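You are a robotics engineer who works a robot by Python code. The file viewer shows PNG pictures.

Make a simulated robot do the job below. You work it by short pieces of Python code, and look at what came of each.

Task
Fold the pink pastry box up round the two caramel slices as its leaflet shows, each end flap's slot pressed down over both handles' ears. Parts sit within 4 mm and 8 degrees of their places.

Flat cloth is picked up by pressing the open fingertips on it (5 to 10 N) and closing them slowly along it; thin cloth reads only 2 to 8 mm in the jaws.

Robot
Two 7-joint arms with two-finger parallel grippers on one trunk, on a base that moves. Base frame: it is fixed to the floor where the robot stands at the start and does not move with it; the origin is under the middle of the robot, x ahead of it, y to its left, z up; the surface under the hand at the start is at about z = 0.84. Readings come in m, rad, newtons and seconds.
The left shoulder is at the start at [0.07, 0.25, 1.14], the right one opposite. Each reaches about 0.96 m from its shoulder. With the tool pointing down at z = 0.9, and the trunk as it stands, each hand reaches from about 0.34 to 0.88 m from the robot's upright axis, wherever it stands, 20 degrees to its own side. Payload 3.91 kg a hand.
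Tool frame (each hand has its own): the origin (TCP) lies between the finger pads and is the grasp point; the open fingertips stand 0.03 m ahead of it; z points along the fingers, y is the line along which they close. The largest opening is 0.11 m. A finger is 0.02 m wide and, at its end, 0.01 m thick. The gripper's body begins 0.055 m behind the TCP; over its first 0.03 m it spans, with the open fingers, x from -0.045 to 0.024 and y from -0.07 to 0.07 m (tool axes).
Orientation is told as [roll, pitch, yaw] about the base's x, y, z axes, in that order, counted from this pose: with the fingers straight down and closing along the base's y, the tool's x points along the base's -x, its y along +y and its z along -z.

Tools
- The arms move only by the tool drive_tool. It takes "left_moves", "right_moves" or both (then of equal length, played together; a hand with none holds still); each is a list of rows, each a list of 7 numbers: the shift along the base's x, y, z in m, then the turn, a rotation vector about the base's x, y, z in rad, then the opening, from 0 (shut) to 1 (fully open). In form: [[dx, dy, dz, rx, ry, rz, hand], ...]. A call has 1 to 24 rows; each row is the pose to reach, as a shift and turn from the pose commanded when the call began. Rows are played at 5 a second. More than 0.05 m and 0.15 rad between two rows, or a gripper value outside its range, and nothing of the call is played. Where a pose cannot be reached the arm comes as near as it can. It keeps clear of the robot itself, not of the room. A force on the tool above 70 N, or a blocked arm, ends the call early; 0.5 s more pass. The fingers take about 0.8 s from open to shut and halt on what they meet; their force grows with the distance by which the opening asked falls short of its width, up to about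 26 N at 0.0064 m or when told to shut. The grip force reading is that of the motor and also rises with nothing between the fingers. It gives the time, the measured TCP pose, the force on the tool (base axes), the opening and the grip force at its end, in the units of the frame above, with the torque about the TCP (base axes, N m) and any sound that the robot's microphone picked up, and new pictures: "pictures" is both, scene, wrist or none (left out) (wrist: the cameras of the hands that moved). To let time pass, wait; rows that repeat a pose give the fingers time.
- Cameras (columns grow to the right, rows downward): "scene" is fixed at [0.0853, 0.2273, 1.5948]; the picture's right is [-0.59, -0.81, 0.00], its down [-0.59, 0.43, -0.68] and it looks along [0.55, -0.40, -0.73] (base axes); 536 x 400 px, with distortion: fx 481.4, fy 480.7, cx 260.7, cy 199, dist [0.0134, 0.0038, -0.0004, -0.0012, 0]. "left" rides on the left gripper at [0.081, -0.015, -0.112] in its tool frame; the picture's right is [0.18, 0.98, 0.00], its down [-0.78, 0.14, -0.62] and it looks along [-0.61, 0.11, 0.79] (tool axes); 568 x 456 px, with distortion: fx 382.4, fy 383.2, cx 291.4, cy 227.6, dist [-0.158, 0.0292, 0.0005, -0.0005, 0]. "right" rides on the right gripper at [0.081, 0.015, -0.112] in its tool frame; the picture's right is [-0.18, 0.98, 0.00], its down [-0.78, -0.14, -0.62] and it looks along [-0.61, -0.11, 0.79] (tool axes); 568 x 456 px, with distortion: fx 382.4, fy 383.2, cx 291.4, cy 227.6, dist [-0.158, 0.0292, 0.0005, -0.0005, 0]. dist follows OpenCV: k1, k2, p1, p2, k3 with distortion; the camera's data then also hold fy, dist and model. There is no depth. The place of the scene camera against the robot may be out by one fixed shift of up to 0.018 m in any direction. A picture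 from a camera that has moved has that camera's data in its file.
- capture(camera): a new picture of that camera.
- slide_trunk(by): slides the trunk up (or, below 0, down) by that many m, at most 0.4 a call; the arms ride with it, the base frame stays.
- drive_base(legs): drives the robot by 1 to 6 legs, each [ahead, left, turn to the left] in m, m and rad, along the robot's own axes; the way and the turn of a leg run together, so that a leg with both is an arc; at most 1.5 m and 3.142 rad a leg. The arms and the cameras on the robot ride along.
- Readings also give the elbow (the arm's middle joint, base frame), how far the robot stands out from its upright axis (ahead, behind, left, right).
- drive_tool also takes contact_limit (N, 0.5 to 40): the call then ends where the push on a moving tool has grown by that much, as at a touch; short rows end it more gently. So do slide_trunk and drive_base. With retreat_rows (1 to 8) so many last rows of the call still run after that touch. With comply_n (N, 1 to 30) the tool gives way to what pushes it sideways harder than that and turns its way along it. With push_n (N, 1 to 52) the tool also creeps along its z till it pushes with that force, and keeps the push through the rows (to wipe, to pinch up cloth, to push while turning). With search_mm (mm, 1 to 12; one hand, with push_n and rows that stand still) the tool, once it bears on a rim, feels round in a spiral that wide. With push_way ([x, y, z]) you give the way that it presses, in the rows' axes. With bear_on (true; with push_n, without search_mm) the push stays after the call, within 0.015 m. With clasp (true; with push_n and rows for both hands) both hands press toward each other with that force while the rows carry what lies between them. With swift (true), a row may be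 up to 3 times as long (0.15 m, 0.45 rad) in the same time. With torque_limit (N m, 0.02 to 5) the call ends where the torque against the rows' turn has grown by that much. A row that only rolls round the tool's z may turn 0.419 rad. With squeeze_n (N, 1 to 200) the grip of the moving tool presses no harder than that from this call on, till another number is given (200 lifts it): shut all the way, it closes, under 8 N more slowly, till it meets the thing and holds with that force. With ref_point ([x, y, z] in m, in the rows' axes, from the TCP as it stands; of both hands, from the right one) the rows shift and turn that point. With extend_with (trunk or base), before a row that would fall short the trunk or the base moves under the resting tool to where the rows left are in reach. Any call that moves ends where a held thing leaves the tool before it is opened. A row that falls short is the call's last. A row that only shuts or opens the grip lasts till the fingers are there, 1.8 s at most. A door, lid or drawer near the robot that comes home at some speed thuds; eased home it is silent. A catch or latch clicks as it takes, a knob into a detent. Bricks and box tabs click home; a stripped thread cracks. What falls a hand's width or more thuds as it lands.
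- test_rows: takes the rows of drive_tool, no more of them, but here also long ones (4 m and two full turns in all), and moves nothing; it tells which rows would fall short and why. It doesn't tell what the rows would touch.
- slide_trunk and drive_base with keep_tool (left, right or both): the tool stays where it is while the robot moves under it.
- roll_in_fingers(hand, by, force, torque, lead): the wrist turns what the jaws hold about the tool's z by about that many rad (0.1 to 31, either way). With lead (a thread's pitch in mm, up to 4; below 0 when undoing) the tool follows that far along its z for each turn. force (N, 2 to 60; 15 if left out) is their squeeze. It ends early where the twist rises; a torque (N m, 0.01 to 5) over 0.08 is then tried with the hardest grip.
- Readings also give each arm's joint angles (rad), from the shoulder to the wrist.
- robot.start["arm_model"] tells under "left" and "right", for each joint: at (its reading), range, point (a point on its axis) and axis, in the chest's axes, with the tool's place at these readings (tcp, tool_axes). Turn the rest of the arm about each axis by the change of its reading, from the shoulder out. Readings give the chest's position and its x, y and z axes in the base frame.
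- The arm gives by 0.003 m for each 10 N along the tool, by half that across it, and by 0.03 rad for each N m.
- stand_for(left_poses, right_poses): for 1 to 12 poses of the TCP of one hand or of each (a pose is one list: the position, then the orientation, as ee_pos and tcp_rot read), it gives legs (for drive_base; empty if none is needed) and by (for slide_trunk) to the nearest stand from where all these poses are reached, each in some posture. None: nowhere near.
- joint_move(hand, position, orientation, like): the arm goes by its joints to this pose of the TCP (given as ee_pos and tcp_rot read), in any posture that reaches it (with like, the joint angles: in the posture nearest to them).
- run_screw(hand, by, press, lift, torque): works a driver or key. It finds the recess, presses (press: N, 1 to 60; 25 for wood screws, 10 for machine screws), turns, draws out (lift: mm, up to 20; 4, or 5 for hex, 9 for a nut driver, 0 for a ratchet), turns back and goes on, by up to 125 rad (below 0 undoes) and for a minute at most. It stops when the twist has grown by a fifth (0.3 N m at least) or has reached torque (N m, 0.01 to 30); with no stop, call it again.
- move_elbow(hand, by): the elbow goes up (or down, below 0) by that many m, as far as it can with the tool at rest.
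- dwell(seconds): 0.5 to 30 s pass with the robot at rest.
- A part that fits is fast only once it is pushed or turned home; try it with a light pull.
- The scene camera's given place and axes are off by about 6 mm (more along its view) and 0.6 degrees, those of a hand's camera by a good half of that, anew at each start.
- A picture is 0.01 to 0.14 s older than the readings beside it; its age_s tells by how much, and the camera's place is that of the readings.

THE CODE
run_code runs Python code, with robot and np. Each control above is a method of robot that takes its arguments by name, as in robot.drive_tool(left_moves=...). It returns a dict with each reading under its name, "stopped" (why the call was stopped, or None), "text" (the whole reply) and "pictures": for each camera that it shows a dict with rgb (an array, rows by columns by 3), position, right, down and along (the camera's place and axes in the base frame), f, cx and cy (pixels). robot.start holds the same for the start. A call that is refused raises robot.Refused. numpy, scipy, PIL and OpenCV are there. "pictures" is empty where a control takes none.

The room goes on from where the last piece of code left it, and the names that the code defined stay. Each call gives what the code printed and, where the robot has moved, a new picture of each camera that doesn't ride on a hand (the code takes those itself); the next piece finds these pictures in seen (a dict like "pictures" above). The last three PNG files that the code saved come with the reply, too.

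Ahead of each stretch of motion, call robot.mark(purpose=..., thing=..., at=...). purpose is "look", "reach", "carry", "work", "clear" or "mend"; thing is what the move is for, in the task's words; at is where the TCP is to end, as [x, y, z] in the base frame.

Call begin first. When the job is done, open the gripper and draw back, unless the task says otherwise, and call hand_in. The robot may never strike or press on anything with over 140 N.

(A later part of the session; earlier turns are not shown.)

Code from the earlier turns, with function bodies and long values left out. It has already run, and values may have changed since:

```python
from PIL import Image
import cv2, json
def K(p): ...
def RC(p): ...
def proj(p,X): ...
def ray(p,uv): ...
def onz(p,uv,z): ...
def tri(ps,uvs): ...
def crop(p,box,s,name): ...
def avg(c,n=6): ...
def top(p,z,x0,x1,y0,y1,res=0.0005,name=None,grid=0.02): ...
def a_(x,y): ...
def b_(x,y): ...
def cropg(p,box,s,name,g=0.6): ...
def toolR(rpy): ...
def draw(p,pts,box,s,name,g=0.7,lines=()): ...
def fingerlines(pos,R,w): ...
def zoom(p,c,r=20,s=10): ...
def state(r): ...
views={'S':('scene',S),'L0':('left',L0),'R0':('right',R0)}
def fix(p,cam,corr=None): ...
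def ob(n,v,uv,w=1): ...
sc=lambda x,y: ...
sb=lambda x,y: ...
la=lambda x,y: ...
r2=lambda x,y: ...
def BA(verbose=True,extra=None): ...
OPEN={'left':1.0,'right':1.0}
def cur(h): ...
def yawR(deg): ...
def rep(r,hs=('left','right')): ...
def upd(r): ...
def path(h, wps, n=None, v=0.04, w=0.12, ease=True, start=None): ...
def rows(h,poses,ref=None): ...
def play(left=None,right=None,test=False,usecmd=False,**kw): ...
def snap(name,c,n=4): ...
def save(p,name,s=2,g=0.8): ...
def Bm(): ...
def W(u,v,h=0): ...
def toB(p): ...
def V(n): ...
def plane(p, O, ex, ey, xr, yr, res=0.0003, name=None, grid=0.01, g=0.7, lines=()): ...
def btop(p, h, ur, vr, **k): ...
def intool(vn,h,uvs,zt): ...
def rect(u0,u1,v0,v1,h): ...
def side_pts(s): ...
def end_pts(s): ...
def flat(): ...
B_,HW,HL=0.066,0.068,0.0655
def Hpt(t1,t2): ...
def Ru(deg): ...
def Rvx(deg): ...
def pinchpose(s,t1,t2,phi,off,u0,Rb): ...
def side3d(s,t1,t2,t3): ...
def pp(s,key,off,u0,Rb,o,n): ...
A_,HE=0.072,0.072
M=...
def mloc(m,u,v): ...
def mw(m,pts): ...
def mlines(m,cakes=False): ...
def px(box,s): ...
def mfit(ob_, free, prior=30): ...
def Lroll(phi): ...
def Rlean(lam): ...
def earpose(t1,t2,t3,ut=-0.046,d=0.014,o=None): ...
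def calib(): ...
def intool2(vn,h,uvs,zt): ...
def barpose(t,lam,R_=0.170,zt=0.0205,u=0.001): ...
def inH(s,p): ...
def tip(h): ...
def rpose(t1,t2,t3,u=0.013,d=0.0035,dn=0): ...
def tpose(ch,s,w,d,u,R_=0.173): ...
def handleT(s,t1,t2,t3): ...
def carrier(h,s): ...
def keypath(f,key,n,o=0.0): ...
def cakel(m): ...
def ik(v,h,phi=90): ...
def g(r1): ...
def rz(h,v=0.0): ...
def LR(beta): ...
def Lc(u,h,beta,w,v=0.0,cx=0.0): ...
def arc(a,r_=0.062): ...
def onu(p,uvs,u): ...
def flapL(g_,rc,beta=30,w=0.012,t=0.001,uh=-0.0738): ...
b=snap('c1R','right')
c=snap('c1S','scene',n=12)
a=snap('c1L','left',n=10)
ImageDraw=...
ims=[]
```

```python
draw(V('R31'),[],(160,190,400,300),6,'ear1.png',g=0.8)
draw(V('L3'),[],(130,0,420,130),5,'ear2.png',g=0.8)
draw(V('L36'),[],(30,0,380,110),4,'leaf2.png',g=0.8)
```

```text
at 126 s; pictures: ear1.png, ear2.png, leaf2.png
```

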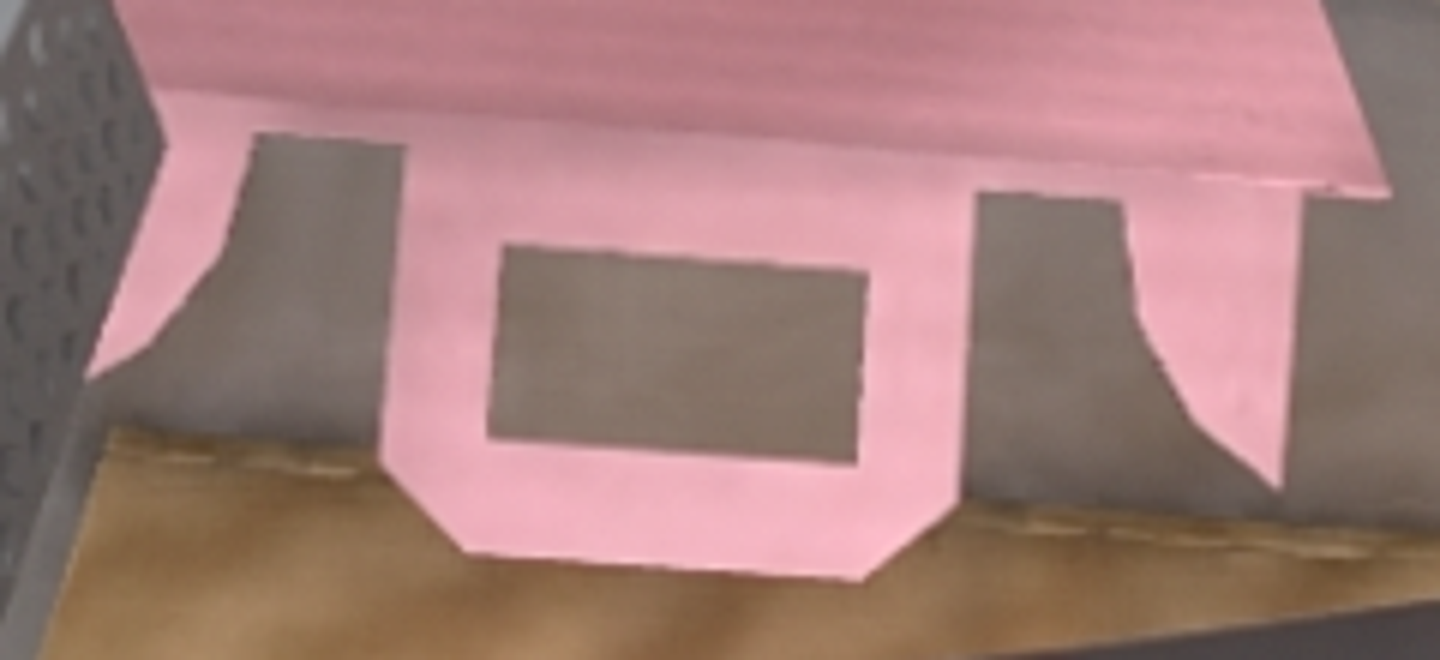

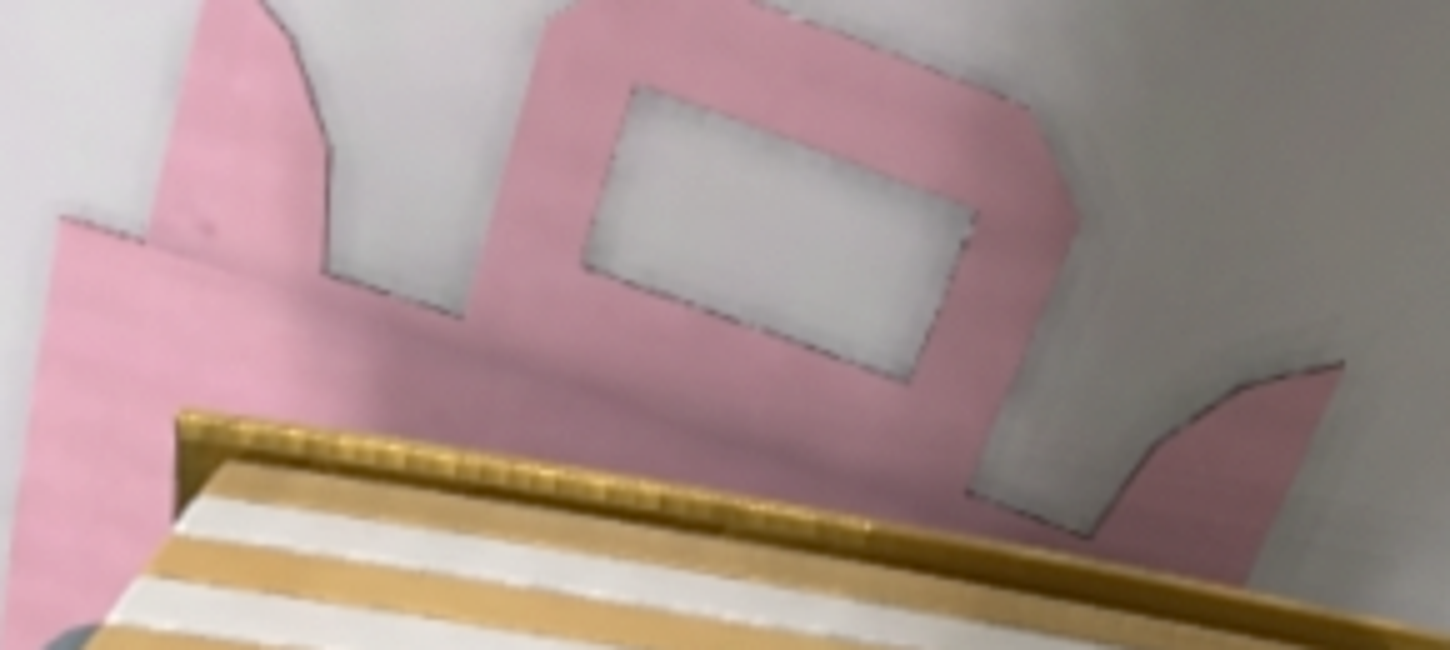

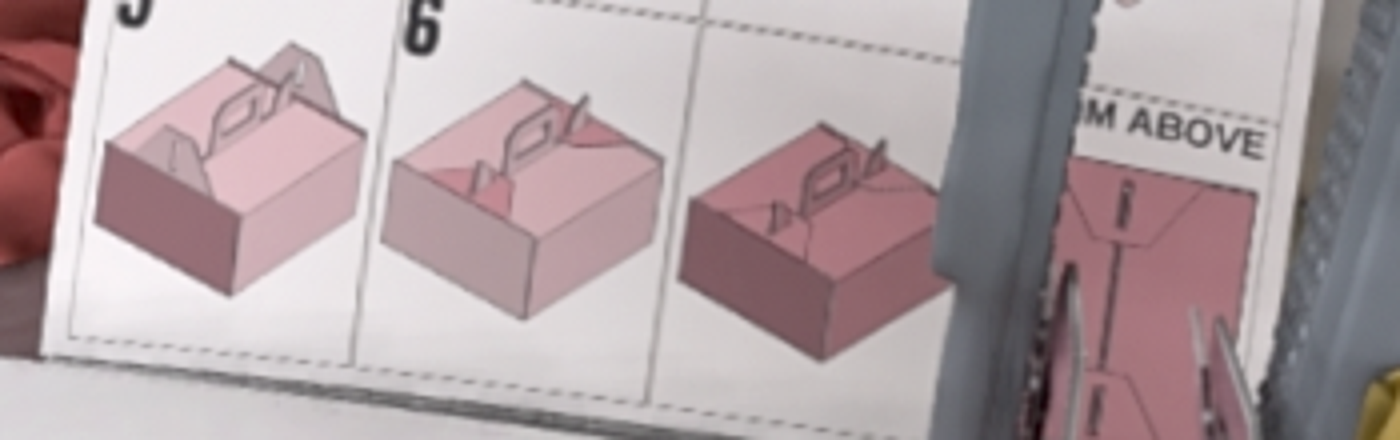

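```python
p,R=cur('left'); print(toB(tip('left'))*1000, toB(tip('right'))*1000)
robot.mark(purpose='work',thing='near end flap',at=list(p+Bm()[:,0]*0.003))
ps=[(p+Bm()[:,0]*d,R,OPEN['left']) for d in [0,0.0005,0.001,0.0015,0.002,0.0025,0.003,0.0035,0.0035]]
r=play(left=ps,push_n=7,push_way=[0,0,-1])
print(r['text'])
print(toB(tip('left'))*1000, toB(tip('right'))*1000)
a=snap('L47','left'); b=snap('R47','right')
draw(a,[],(100,100,460,320),4,'a.png')
```

```text
[-42.72525747  -0.63723823  79.81401523] [22.46369698 -1.12106401 67.70007   ]
t 128.2 stopped: None
  left pos [0.5696, -0.3114, 0.9463] rot [   0.2   60.7 -168.7] F [-0.7, 0.3, 6.2] T [0.02, -0.15, -0.03] w 0.0118 gf 0.1
time: 128.2
left_ee_pos: [0.5696, -0.3114, 0.9463]
left_tcp_rot: [0.004, 1.06, -2.945]
left_contact_force: [-0.7, 0.3, 6.2]
left_wrist_torque: [0.02, -0.15, -0.03]
left_grip_width: 0.0118
left_finger_force: 0.1
left_joint angles: [1.721, -0.206, -1.976, 1.639, 0.761, -1.676, -0.984]
left_elbow: [0.4553, -0.0107, 1.1984]
right_ee_pos: [0.6556, -0.2955, 0.9491]
right_tcp_rot: [0.002, -0.003, 0.193]
right_contact_force: [0.2, 0.8, 0.1]
right_wrist_torque: [0.0, 0.0, 0.0]
right_grip_width: 0.0028
right_finger_force: 15.8
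right_joint angles: [1.641, 0.513, -1.688, 1.496, -1.51, 1.489, -2.356]
right_elbow: [0.43, -0.5878, 1.1695]
left joints allow a turn about the tool's z of: [1.745, -4.538]
trunk travel left (down, up): [-0.583, 0.357]
robot x, y, heading: [0.0013, -0.1557, -0.002]
stands out: [0.709, 0.29, 0.319, 0.507]
chest position: [0.0045, -0.1614, 1.1478]
chest axes: [[1.0, 0.0002, -0.0041], [-0.0002, 1.0, 0.0012], [0.0041, -0.0012, 1.0]]
[-39.6868552   -1.01745439  78.11169122] [23.42555482 -1.70355241 66.600182  ]
at 128 s; pictures: scene, a.png
```

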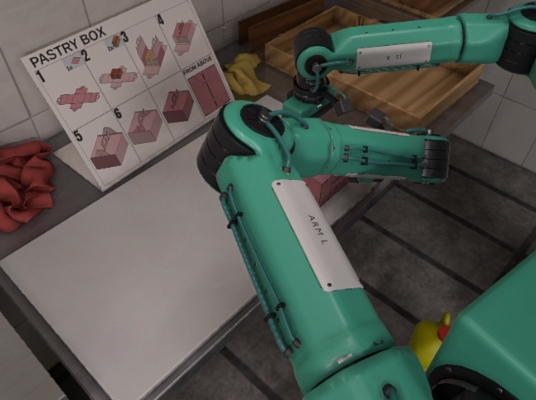

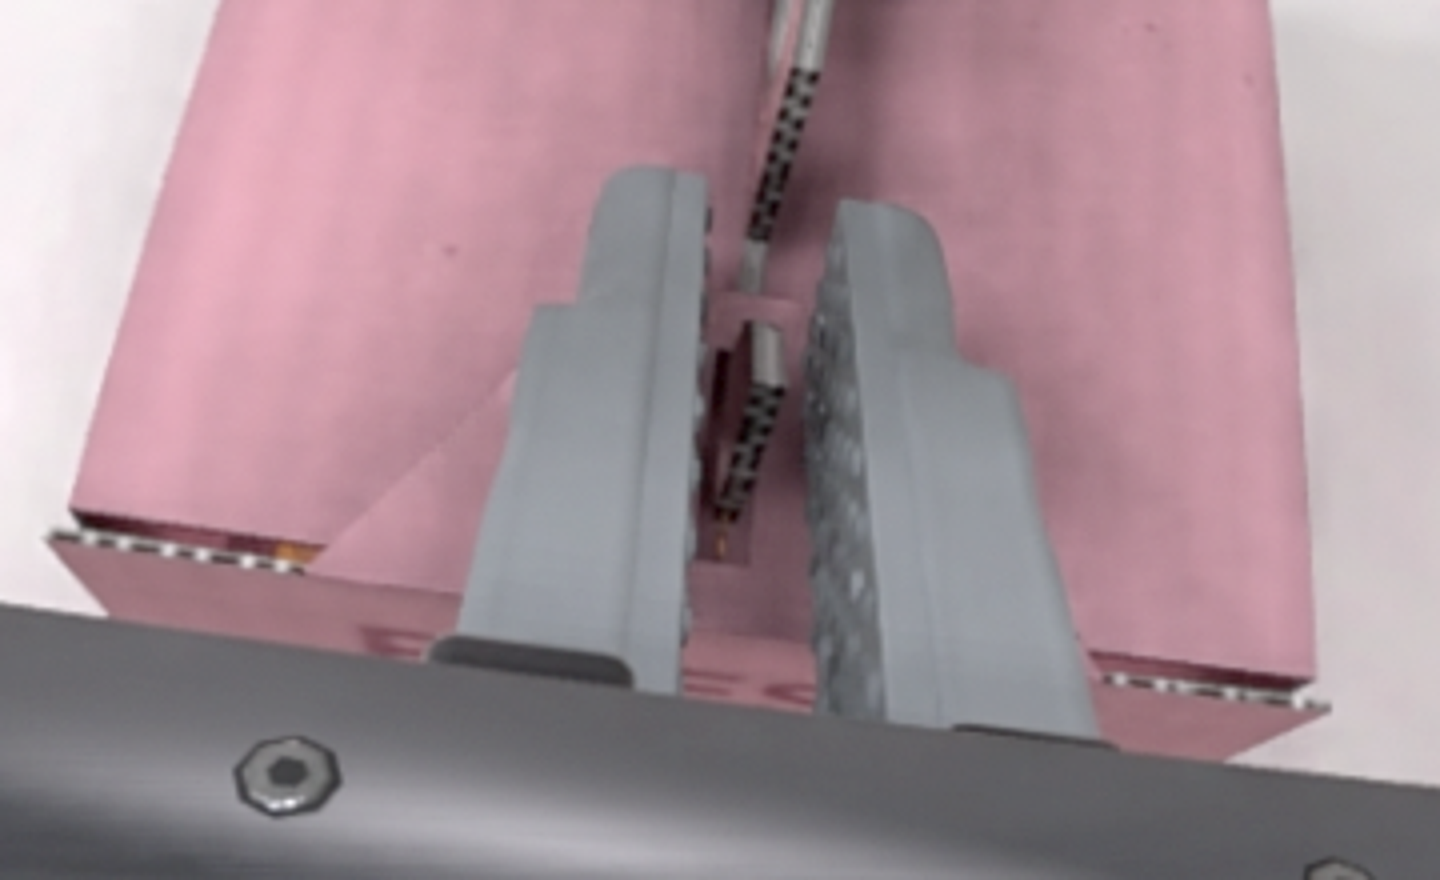

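```python
a=snap('L47','left',n=10); b=snap('R47','right',n=10)
draw(b,[],(160,0,360,110),7,'b.png')
draw(a,[],(100,0,460,300),4,'a.png',lines=mlines(dict(M,n1=88,n2=95)))
draw(b,[],(30,0,480,300),3,'c.png',lines=mlines(dict(M,n1=88,n2=95)))
```

```text
at 128 s; pictures: b.png, a.png, c.png
```

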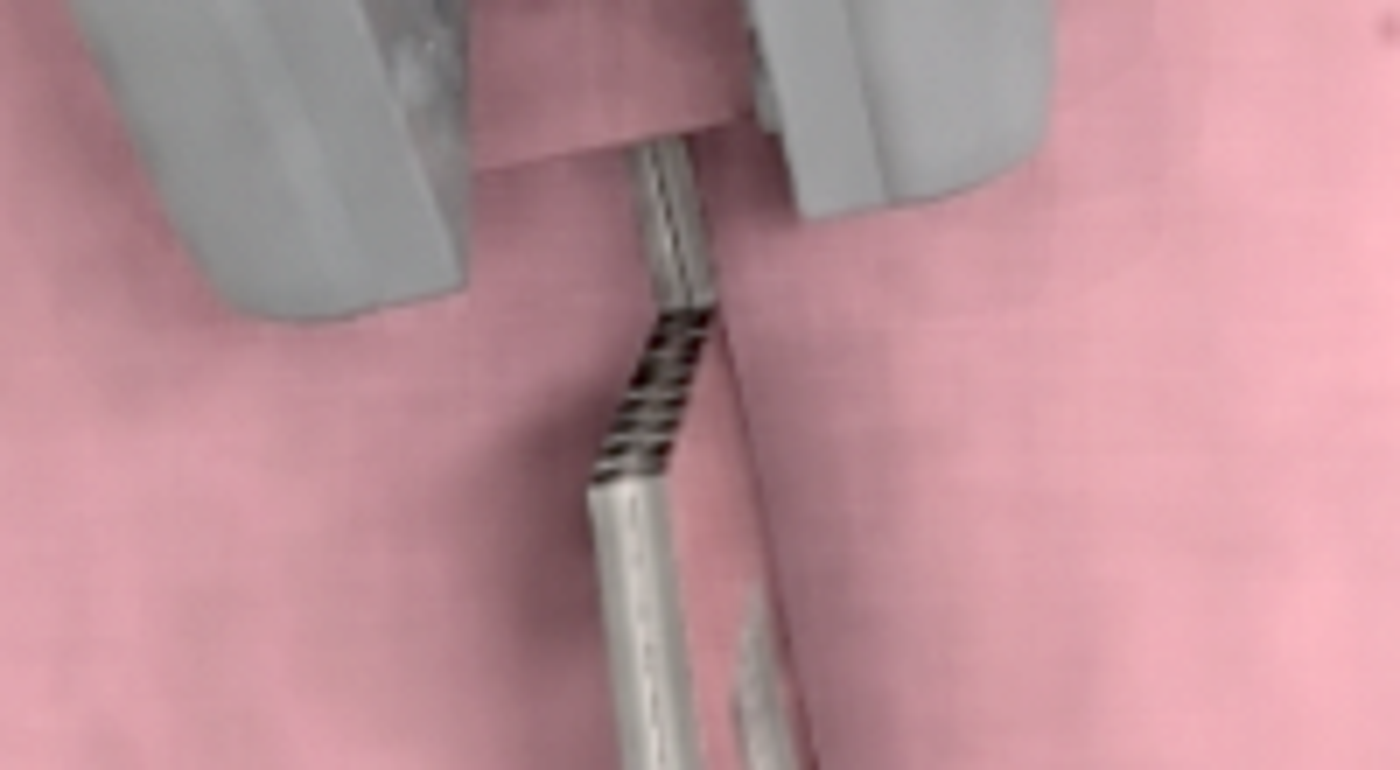

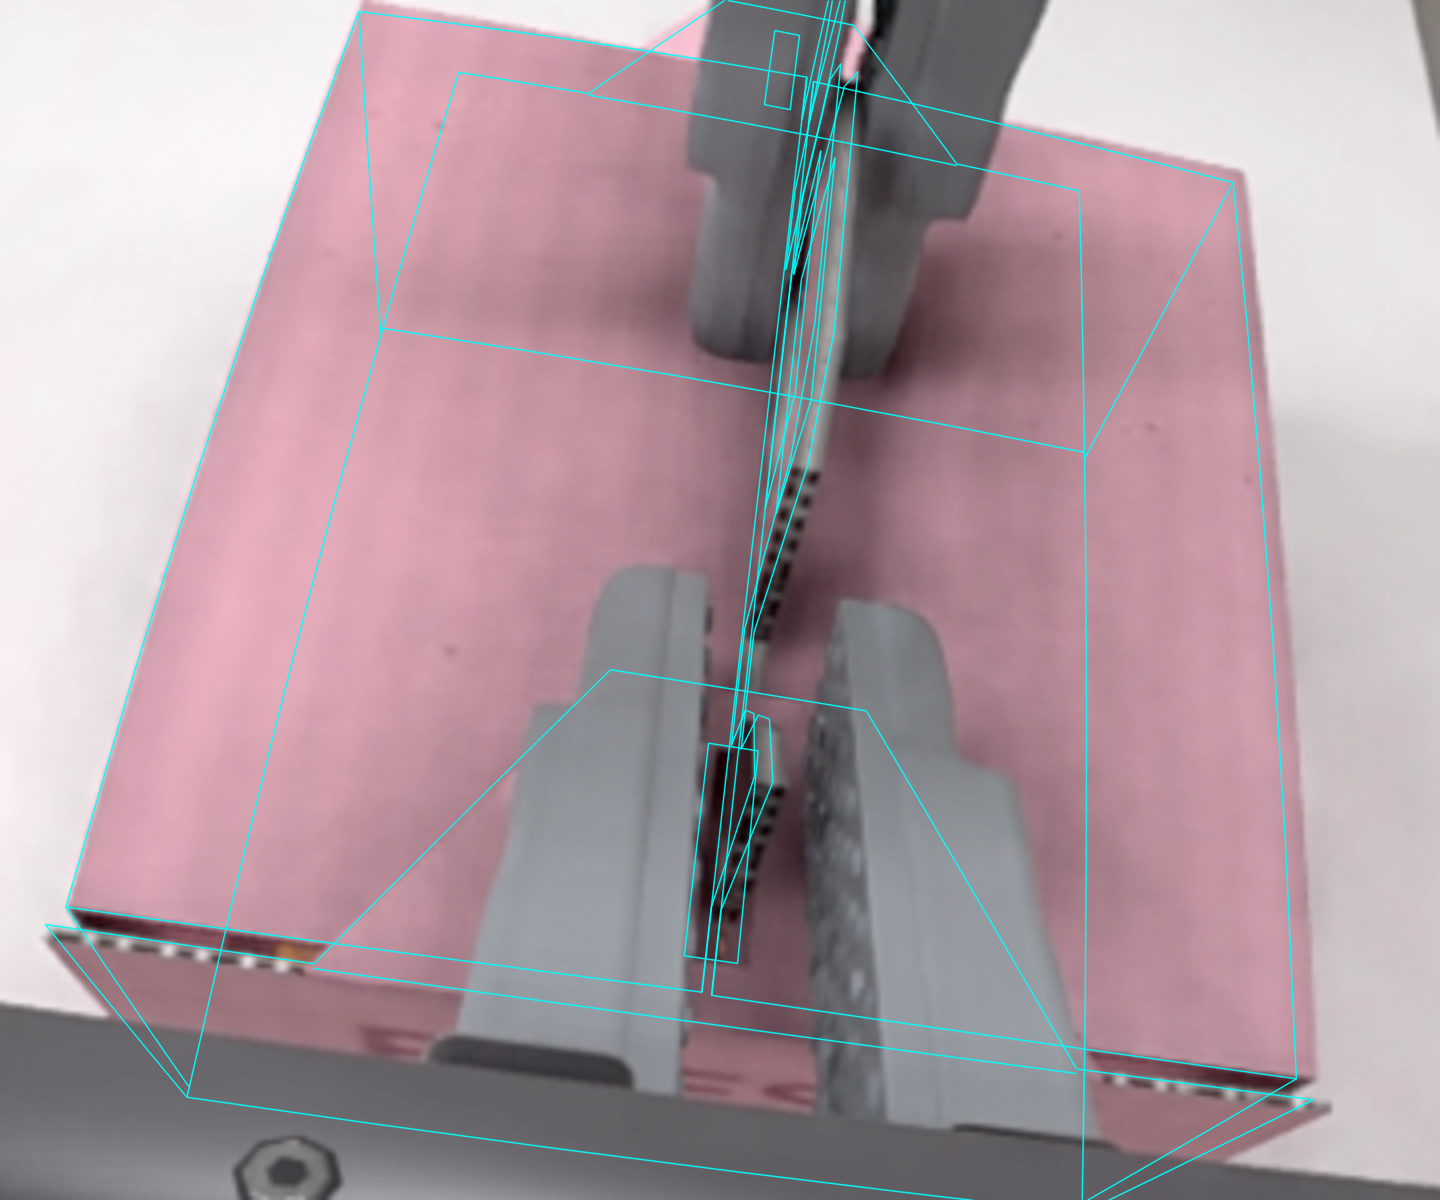

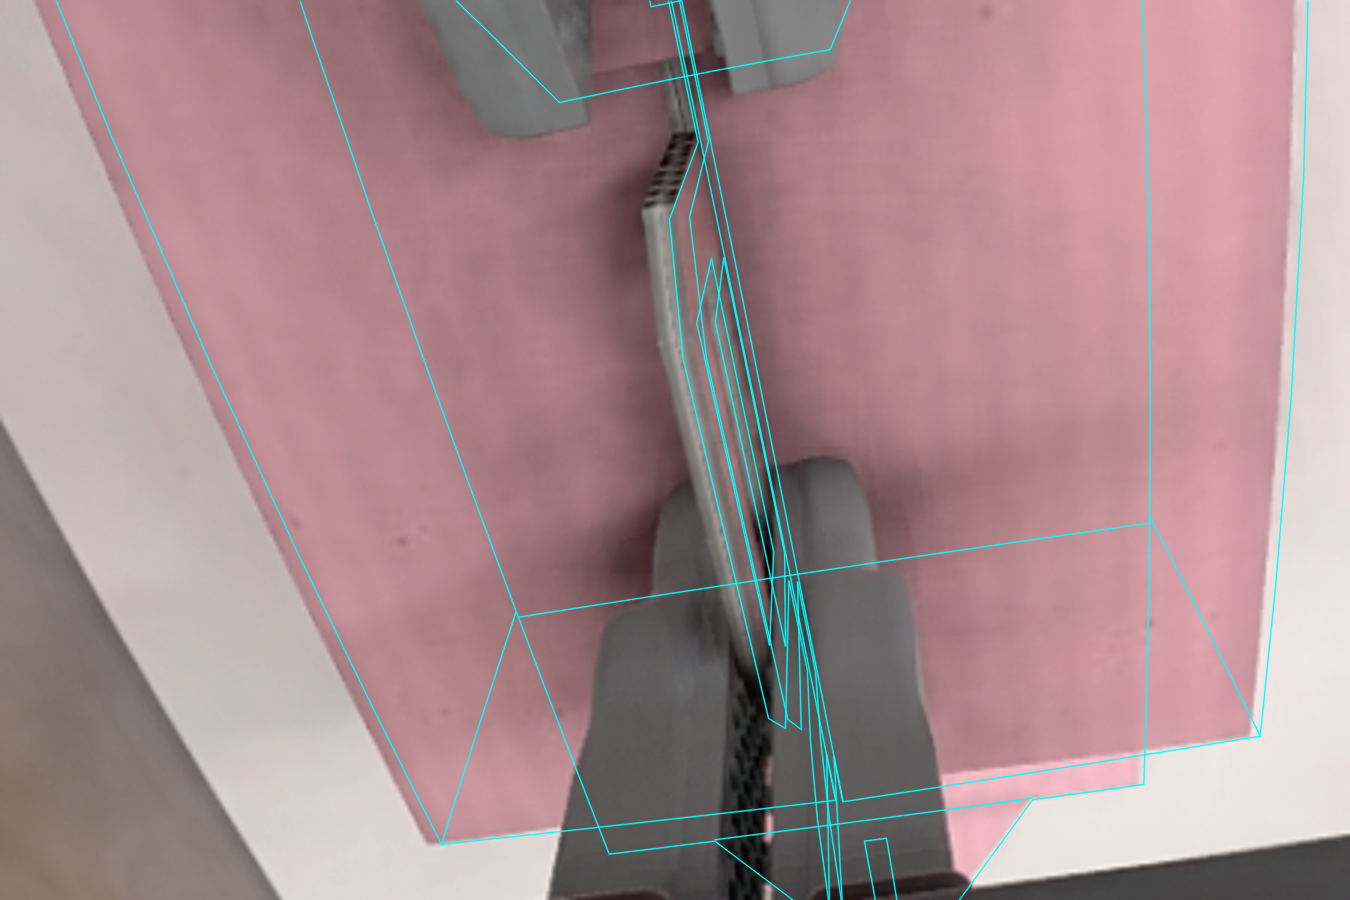

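```python
fa=px((100,0),4); fb=px((160,0),7); fc=px((30,0),3)
for nm,ua,ub in [('flap tip',(751,697),(660,137)),('strip/handle',(760,640),(688,308)),('shoulder',(806,468),(628,482))]:
    X,e=tri([a,b],[fa(*ua),fb(*ub)]); print(nm,np.round(toB(X)*1000,1),e)
X,e=tri([a,b],[fa(1243,172),fc(428,843)]); print('far right lid corner',np.round(toB(X)*1000,1),e)
X,e=tri([a,b],[fa(363,3),fc(1252,736)]); print('far left lid corner',np.round(toB(X)*1000,1),e)
r=upd(robot.dwell(seconds=0.5)); rep(r)
import re
print([k for k in r.keys()])
```

```text
flap tip [-36.8  -1.3  72.5] [array([0.2, 0. ]), array([ 0.4, -0.1])]
strip/handle [-29.4  -1.6  72.6] [array([0.3, 0.1]), array([ 0.4, -0.1])]
shoulder [-29.5  -1.3 103.2] [array([0.8, 0.1]), array([ 1.2, -0.3])]
far right lid corner [ 62.4 -63.4  76.2] [array([-0.3,  0.2]), array([-0.3,  0.2])]
far left lid corner [67.1 63.7 71.8] [array([0.9, 0.6]), array([1.3, 0.2])]
t 128.7 stopped: None
  left pos [0.5696, -0.3114, 0.9464] rot [   0.2   60.7 -168.7] F [1.0, -1.3, 5.9] T [0.01, -0.14, -0.02] w 0.0118 gf 0.1
  right pos [0.6556, -0.2956, 0.9492] rot [ 0.1 -0.2 10.9] F [-0.4, 0.9, -0.5] T [0.02, -0.03, -0.05] w 0.0028 gf 16.3
['stopped', 'text', 'time', 'left_ee_pos', 'left_tcp_rot', 'left_contact_force', 'left_mean force', 'left_wrist_torque', 'left_grip_width', 'left_finger_force', 'left_joint angles', 'left_elbow', 'right_ee_pos', 'right_tcp_rot', 'right_contact_force', 'right_mean force', 'right_wrist_torque', 'right_grip_width', 'right_finger_force', 'right_joint angles', 'right_elbow', 'trunk travel left (down, up)', 'robot x, y, heading', 'stands out', 'chest position', 'chest axes', 'pictures']
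at 129 s; pictures: scene
```

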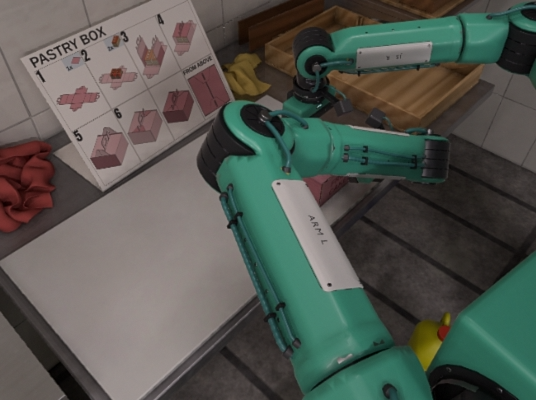

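```python
print(r['left_mean force'],r['right_mean force'])
p,R=cur('right')
robot.mark(purpose='work',thing='handles, ears into the near slot',at=list(p+[0,0,0.003]))
ps=[(p+[0,0,d],R,0) for d in [0.001,0.002,0.003,0.003,0.003]]
r=play(right=ps,contact_limit=8)
print(r['text'])
print(toB(tip('left'))*1000, toB(tip('right'))*1000)
a=snap('L48','left',n=8); b=snap('R48','right',n=8)
draw(b,[],(160,0,360,110),7,'b.png')
draw(a,[],(100,100,460,320),4,'a.png')
```

```text
[0.41, 0.28, 6.18] [-0.44, 0.42, 0.24]
t 129.8 stopped: None
  right pos [0.6544, -0.2951, 0.9517] rot [ 0.1 -0.3 10.9] F [-1.2, 1.3, -0.9] T [0.05, -0.13, 0.0] w 0.0029 gf 15.9
time: 129.8
left_ee_pos: [0.5687, -0.3122, 0.9481]
left_tcp_rot: [0.006, 1.063, -2.944]
left_contact_force: [0.6, -0.2, 10.0]
left_mean force: [0.41, 0.32, 9.85]
left_wrist_torque: [0.05, -0.24, -0.02]
left_grip_width: 0.0118
left_finger_force: 0.1
left_joint angles: [1.721, -0.206, -1.976, 1.641, 0.759, -1.679, -0.983]
left_elbow: [0.4554, -0.0104, 1.1984]
right_ee_pos: [0.6544, -0.2951, 0.9517]
right_tcp_rot: [0.002, -0.005, 0.191]
right_contact_force: [-1.2, 1.3, -0.9]
right_mean force: [-1.31, 1.36, -0.36]
right_wrist_torque: [0.05, -0.13, 0.0]
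right_grip_width: 0.0029
right_finger_force: 15.9
right_joint angles: [1.642, 0.513, -1.686, 1.499, -1.51, 1.491, -2.354]
right_elbow: [0.4271, -0.589, 1.1706]
right joints allow a turn about the tool's z of: [5.411, -0.524]
trunk travel left (down, up): [-0.583, 0.357]
robot x, y, heading: [0.0013, -0.1557, -0.002]
stands out: [0.709, 0.29, 0.319, 0.507]
chest position: [0.0045, -0.1614, 1.1478]
chest axes: [[1.0, 0.0003, -0.0041], [-0.0002, 1.0, 0.0011], [0.0041, -0.0011, 1.0]]
[-40.68134207  -1.6633185   79.98516613] [22.37944658 -1.08314879 69.200406  ]
at 130 s; pictures: scene, b.png, a.png
```

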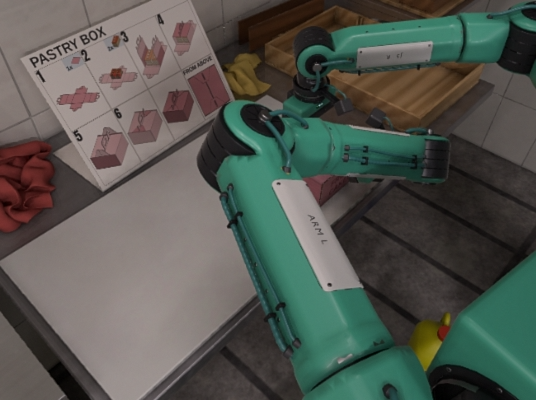

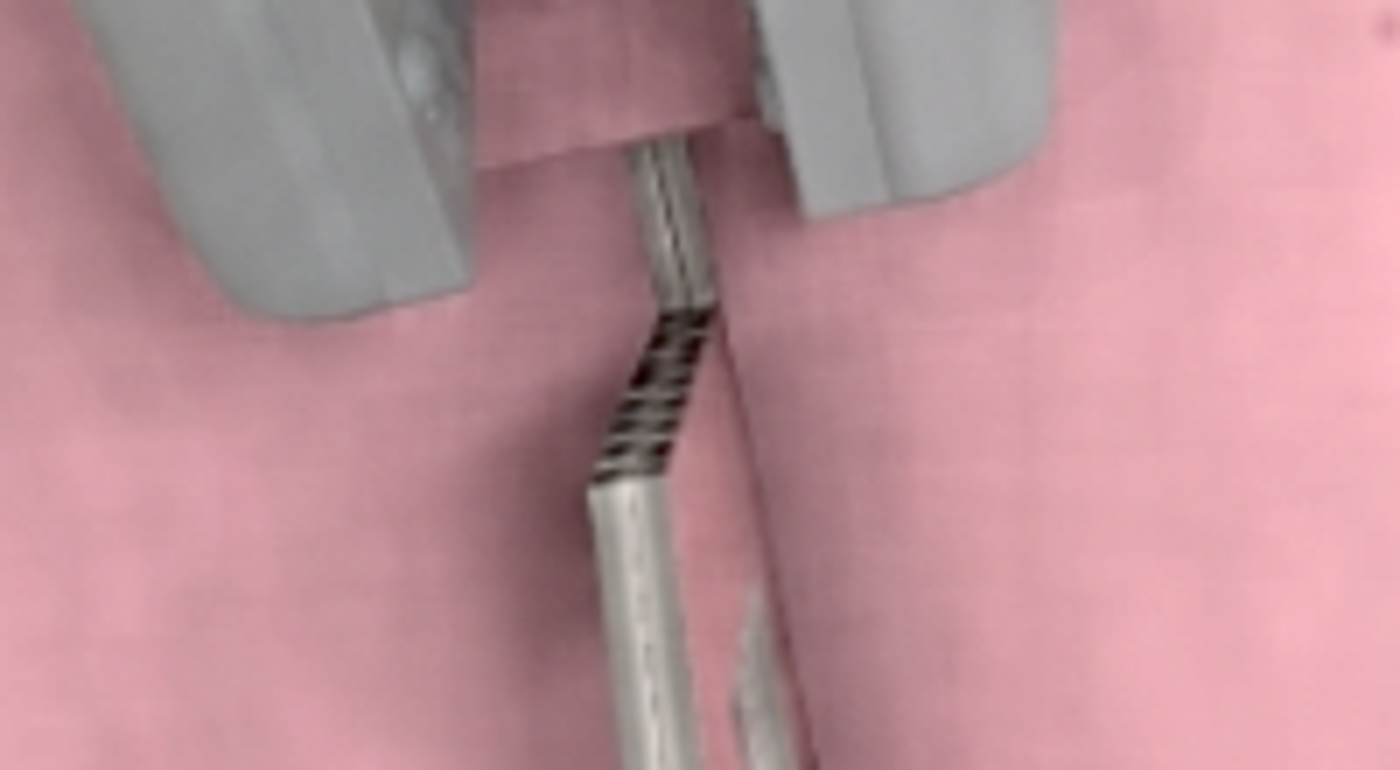

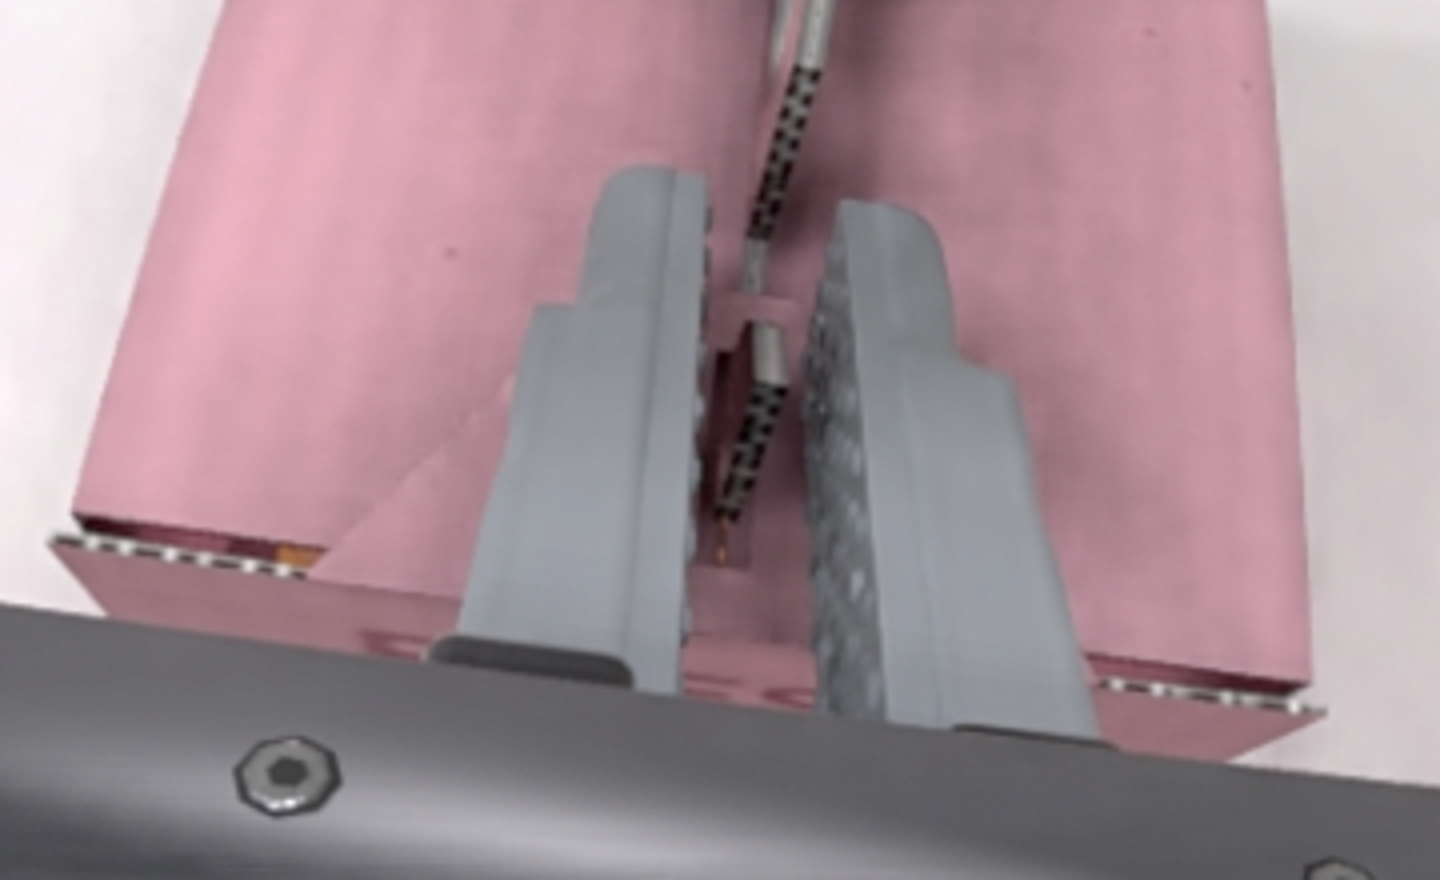

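```python
p,R=cur('left')
robot.mark(purpose='work',thing='near end flap, check that it holds',at=list(p+[0,0,0.008]))
ps=[(p+[0,0,d],R,OPEN['left']) for d in [0.002,0.005,0.008,0.008,0.008]]
r=play(left=ps)
print(r['text'])
print(toB(tip('left'))*1000, toB(tip('right'))*1000)
a=snap('L49','left',n=8); b=snap('R49','right',n=8)
draw(b,[],(160,0,360,110),7,'b.png')
draw(a,[],(100,100,460,320),4,'a.png')
```

```text
t 131.2 stopped: None
  left pos [0.5693, -0.3115, 0.9518] rot [  -0.3   60.3 -169.3] F [-0.2, 0.5, -0.3] T [-0.01, -0.03, 0.02] w 0.0118 gf 0.0
time: 131.2
left_ee_pos: [0.5693, -0.3115, 0.9518]
left_tcp_rot: [-0.005, 1.052, -2.955]
left_contact_force: [-0.2, 0.5, -0.3]
left_mean force: [0.02, -0.17, 0.35]
left_wrist_torque: [-0.01, -0.03, 0.02]
left_grip_width: 0.0118
left_finger_force: 0.0
left_joint angles: [1.731, -0.201, -1.965, 1.648, 0.771, -1.674, -0.997]
left_elbow: [0.4527, -0.0052, 1.2022]
right_ee_pos: [0.6561, -0.2951, 0.953]
right_tcp_rot: [0.002, -0.001, 0.191]
right_contact_force: [-0.4, 0.8, 1.6]
right_mean force: [-1.03, -0.11, 1.36]
right_wrist_torque: [0.01, 0.01, -0.01]
right_grip_width: 0.0029
right_finger_force: 16.3
right_joint angles: [1.646, 0.513, -1.686, 1.496, -1.506, 1.496, -2.356]
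right_elbow: [0.4291, -0.5859, 1.1732]
left joints allow a turn about the tool's z of: [1.745, -4.538]
trunk travel left (down, up): [-0.583, 0.357]
robot x, y, heading: [0.0013, -0.1557, -0.002]
stands out: [0.71, 0.29, 0.319, 0.507]
chest position: [0.0046, -0.1616, 1.1478]
chest axes: [[1.0, 0.0002, -0.0042], [-0.0002, 1.0, 0.0013], [0.0042, -0.0013, 1.0]]
[-40.11064476  -1.05044278  83.41678773] [23.9365214  -1.40593262 70.50007   ]
at 131 s; pictures: scene, b.png, a.png
```

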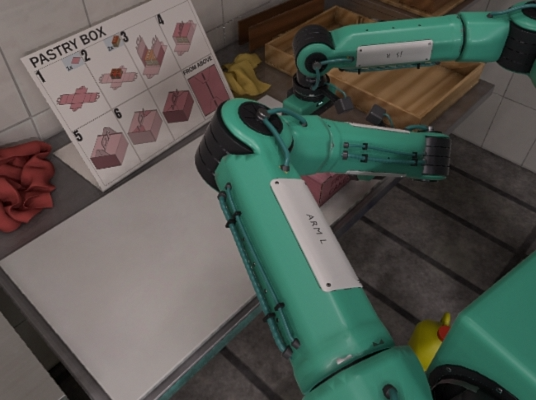

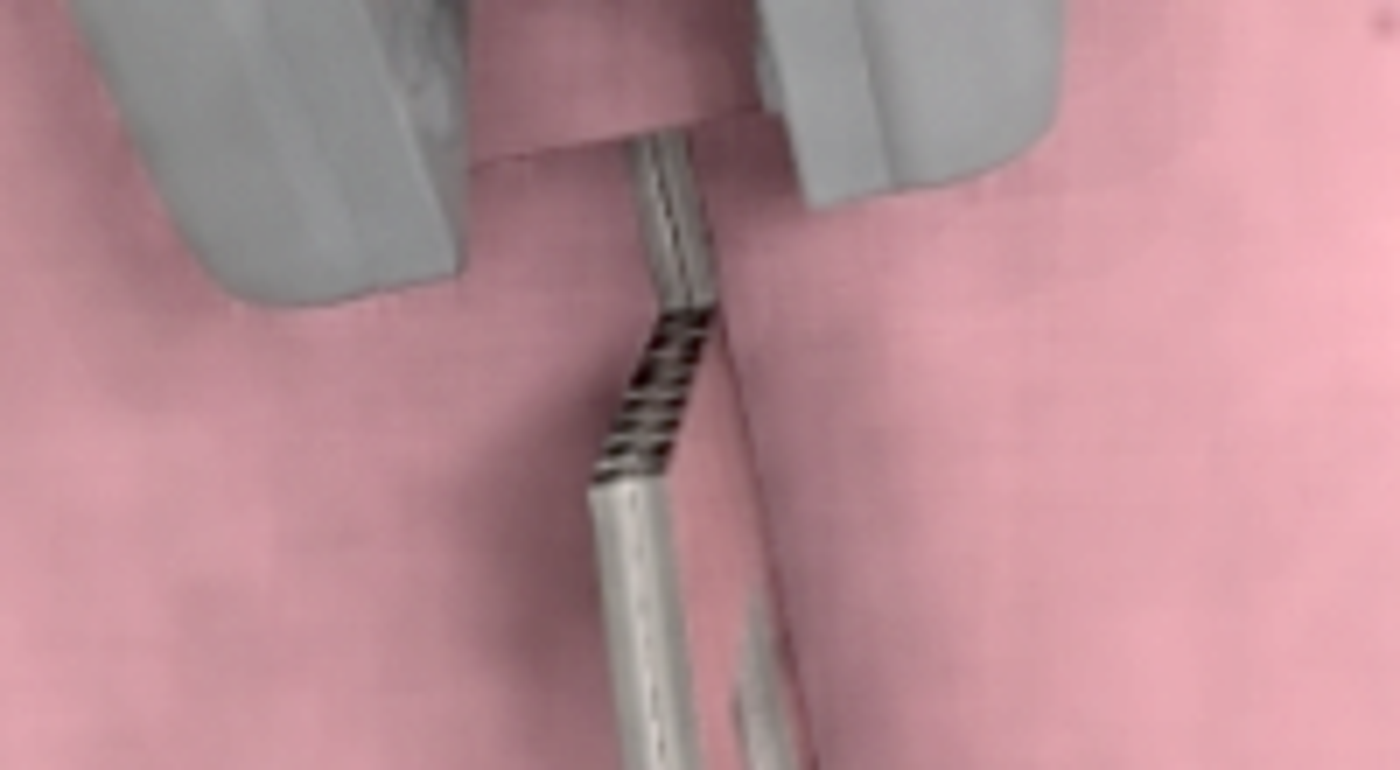

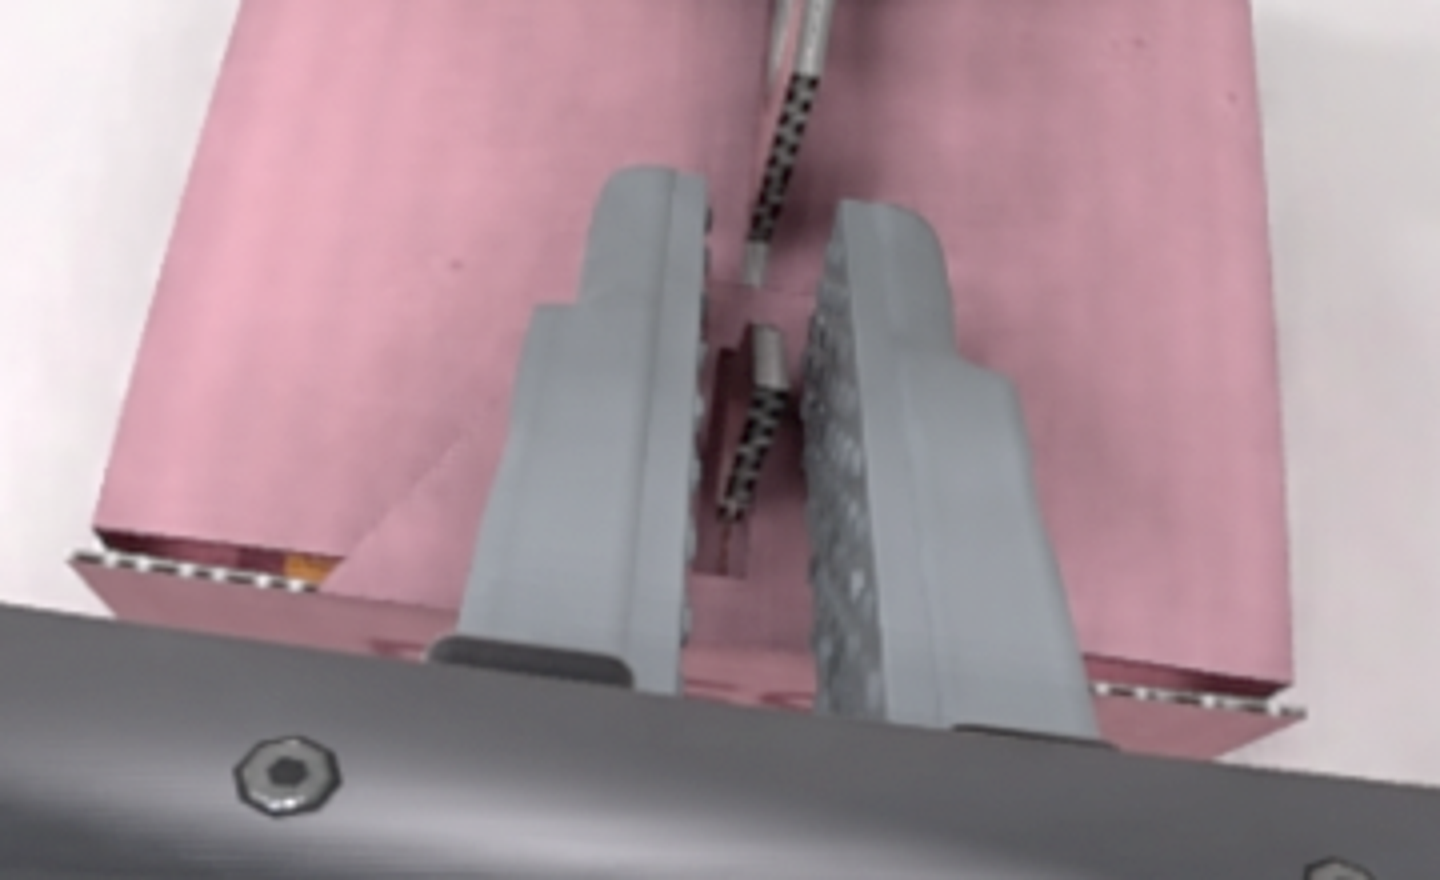

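```python
ims=[]
for nm in ['L43','L44','L46','L47','L48','L49']:
    im=draw(V(nm),[],(100,130,460,300),2,None); cv2.putText(im,nm,(5,20),0,0.6,(255,255,0),2); ims.append(im)
Image.fromarray(np.vstack([np.hstack(ims[i:i+2]) for i in range(0,6,2)])).save('a.png')
ims=[]
for nm in ['R43','R44','R46','R47','R48','R49']:
    im=draw(V(nm),[],(30,0,480,300),1,None); cv2.putText(im,nm,(5,20),0,0.6,(255,255,0),2); ims.append(im)
Image.fromarray(np.vstack([np.hstack(ims[i:i+3]) for i in range(0,6,3)])).save('b.png')
def shift(p,q,box):
    A=cv2.cvtColor(p['rgb'],cv2.COLOR_RGB2GRAY).astype(np.float32); Bq=cv2.cvtColor(q['rgb'],cv2.COLOR_RGB2GRAY).astype(np.float32)
    pts=np.array([[box]],np.float32)
    n,st,er=cv2.calcOpticalFlowPyrLK(A.astype(np.uint8),Bq.astype(np.uint8),pts,None,winSize=(15,15),maxLevel=2)
    return np.round(n[0,0]-box,2)
for pt in [(173,281),(447,245),(410,260)]:
    print(pt,[shift(V('R47'),V(n),pt) for n in ['R43','R44','R46','R48','R49']])
for n in ['R43','R44','R46','R47','R48','R49']: print(n,np.round(toB(V(n)['position'])*1000,1))
for n in ['L43','L44','L46','L47','L48','L49']: print(n,np.round(toB(V(n)['position'])*1000,1))
```

```text
(173, 281) [array([ 1.13, -3.93]), array([ 1.24, -3.98]), array([ 0.52, -1.63]), array([ 0.69, -1.9 ]), array([ 2.2 , -6.24])]
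(447, 245) [array([-1.82, -3.62]), array([-1.87, -3.56]), array([-0.75, -1.62]), array([-0.97, -1.89]), array([-3.  , -5.88])]
(410, 260) [array([-1. , -2.6]), array([-1.81, -3.07]), array([-0.69, -1.15]), array([-0.82, -1.36]), array([-1.44, -4.09])]
R43 [-52.1  14.3 202.9]
R44 [-52.2  14.2 202.7]
R46 [-53.   12.3 199.8]
R47 [-52.3  12.4 199.1]
R48 [-53.2  12.  200.4]
R49 [-53.1  12.  205. ]
L43 [-127.1   14.9  219. ]
L44 [-126.7   13.9  219.1]
L46 [-125.6   12.6  216.4]
L47 [-123.4   12.7  216.6]
L48 [-125.8   13.   216.2]
L49 [-122.5   12.8  222.5]
at 131 s; pictures: a.png, b.png
```

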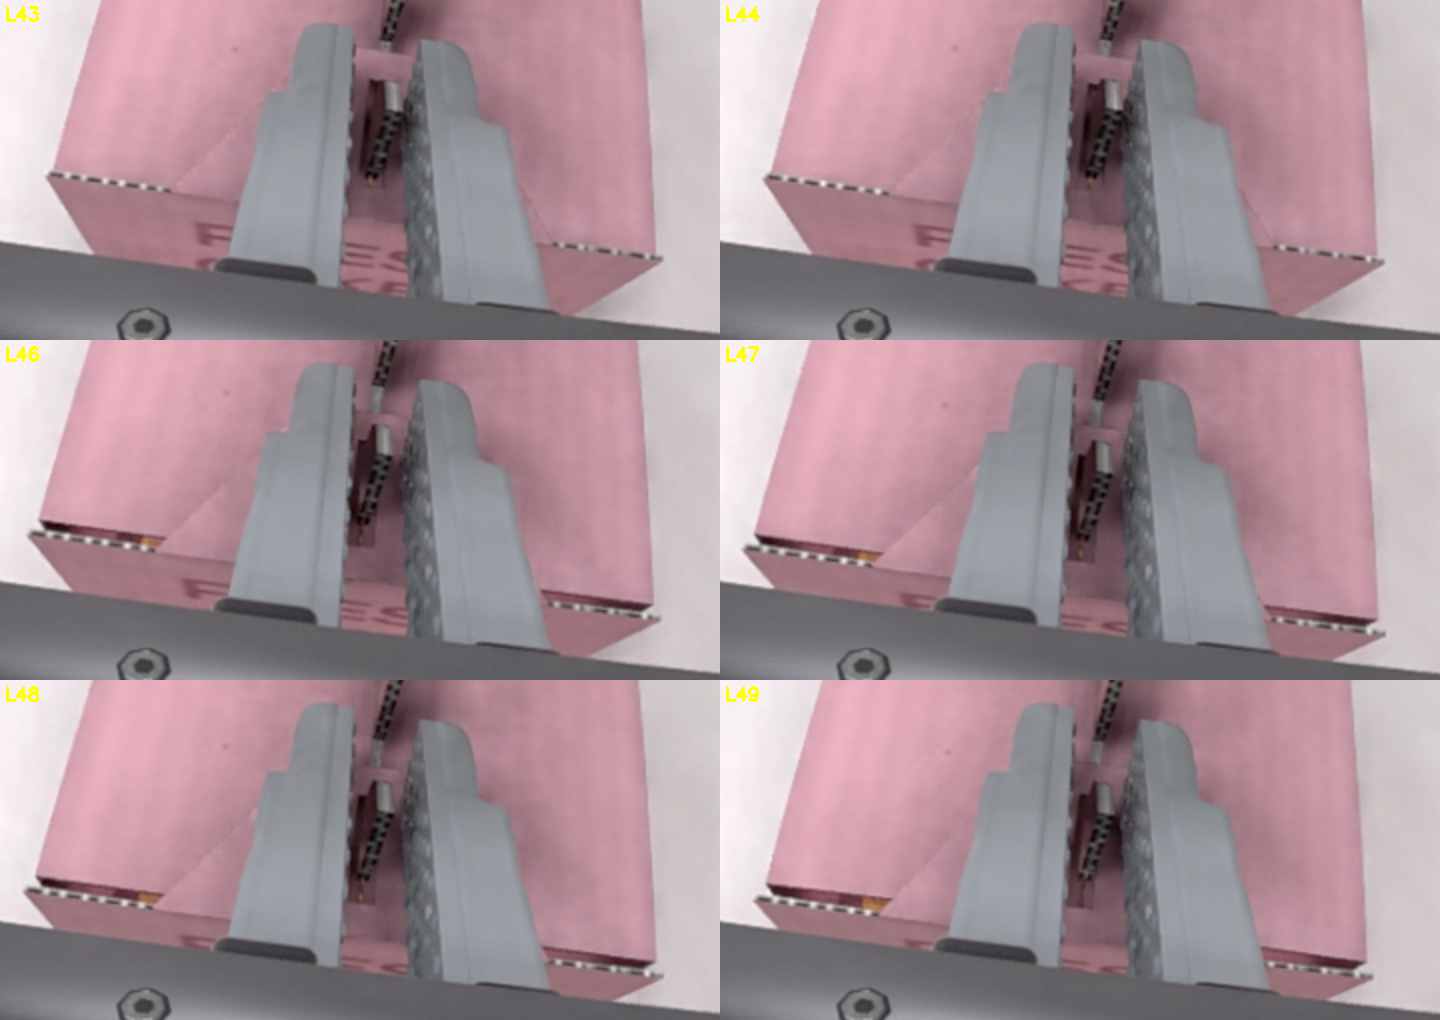

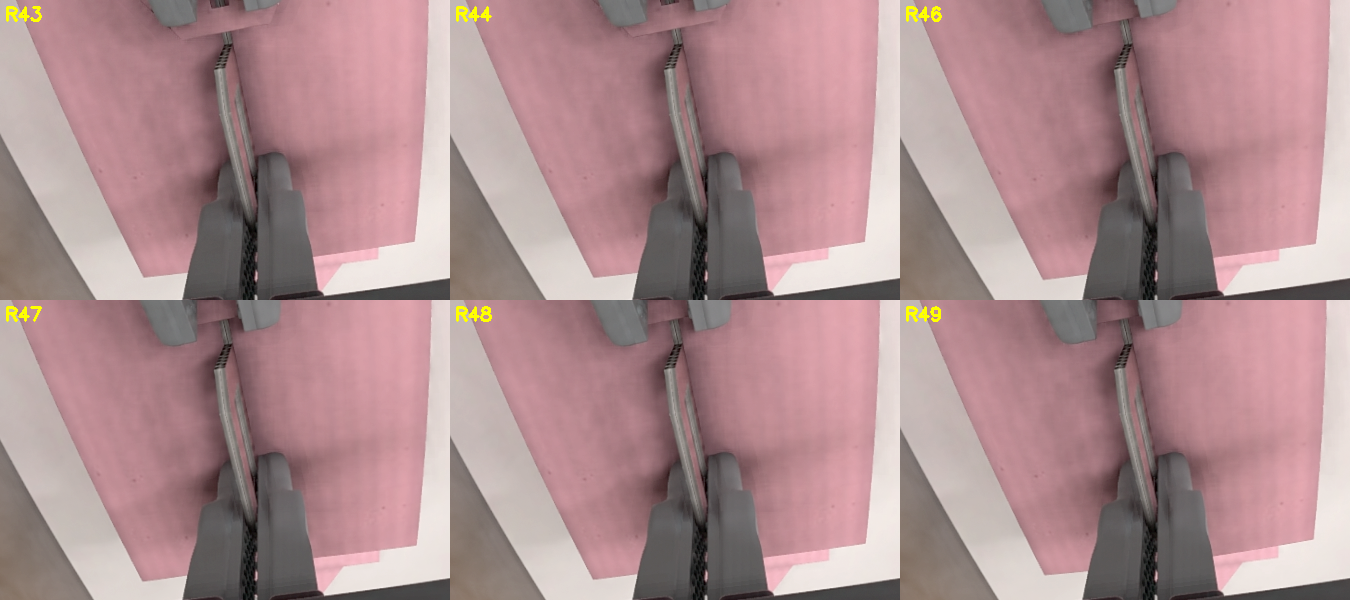

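```python
ims=[]
for nm in ['L43','L44','L47','L49']:
    im=draw(V(nm),[],(270,135,310,195),9,None); cv2.putText(im,nm,(5,20),0,0.6,(255,255,0),2); ims.append(im)
ims2=[]
for nm in ['R43','R44','R47','R49']:
    im=draw(V(nm),[],(235,0,275,60),9,None); cv2.putText(im,nm,(5,20),0,0.6,(255,255,0),2); ims2.append(im)
Image.fromarray(np.vstack([np.hstack(ims),np.hstack(ims2)])).save('a.png')
```

```text
at 131 s; pictures: a.png
```

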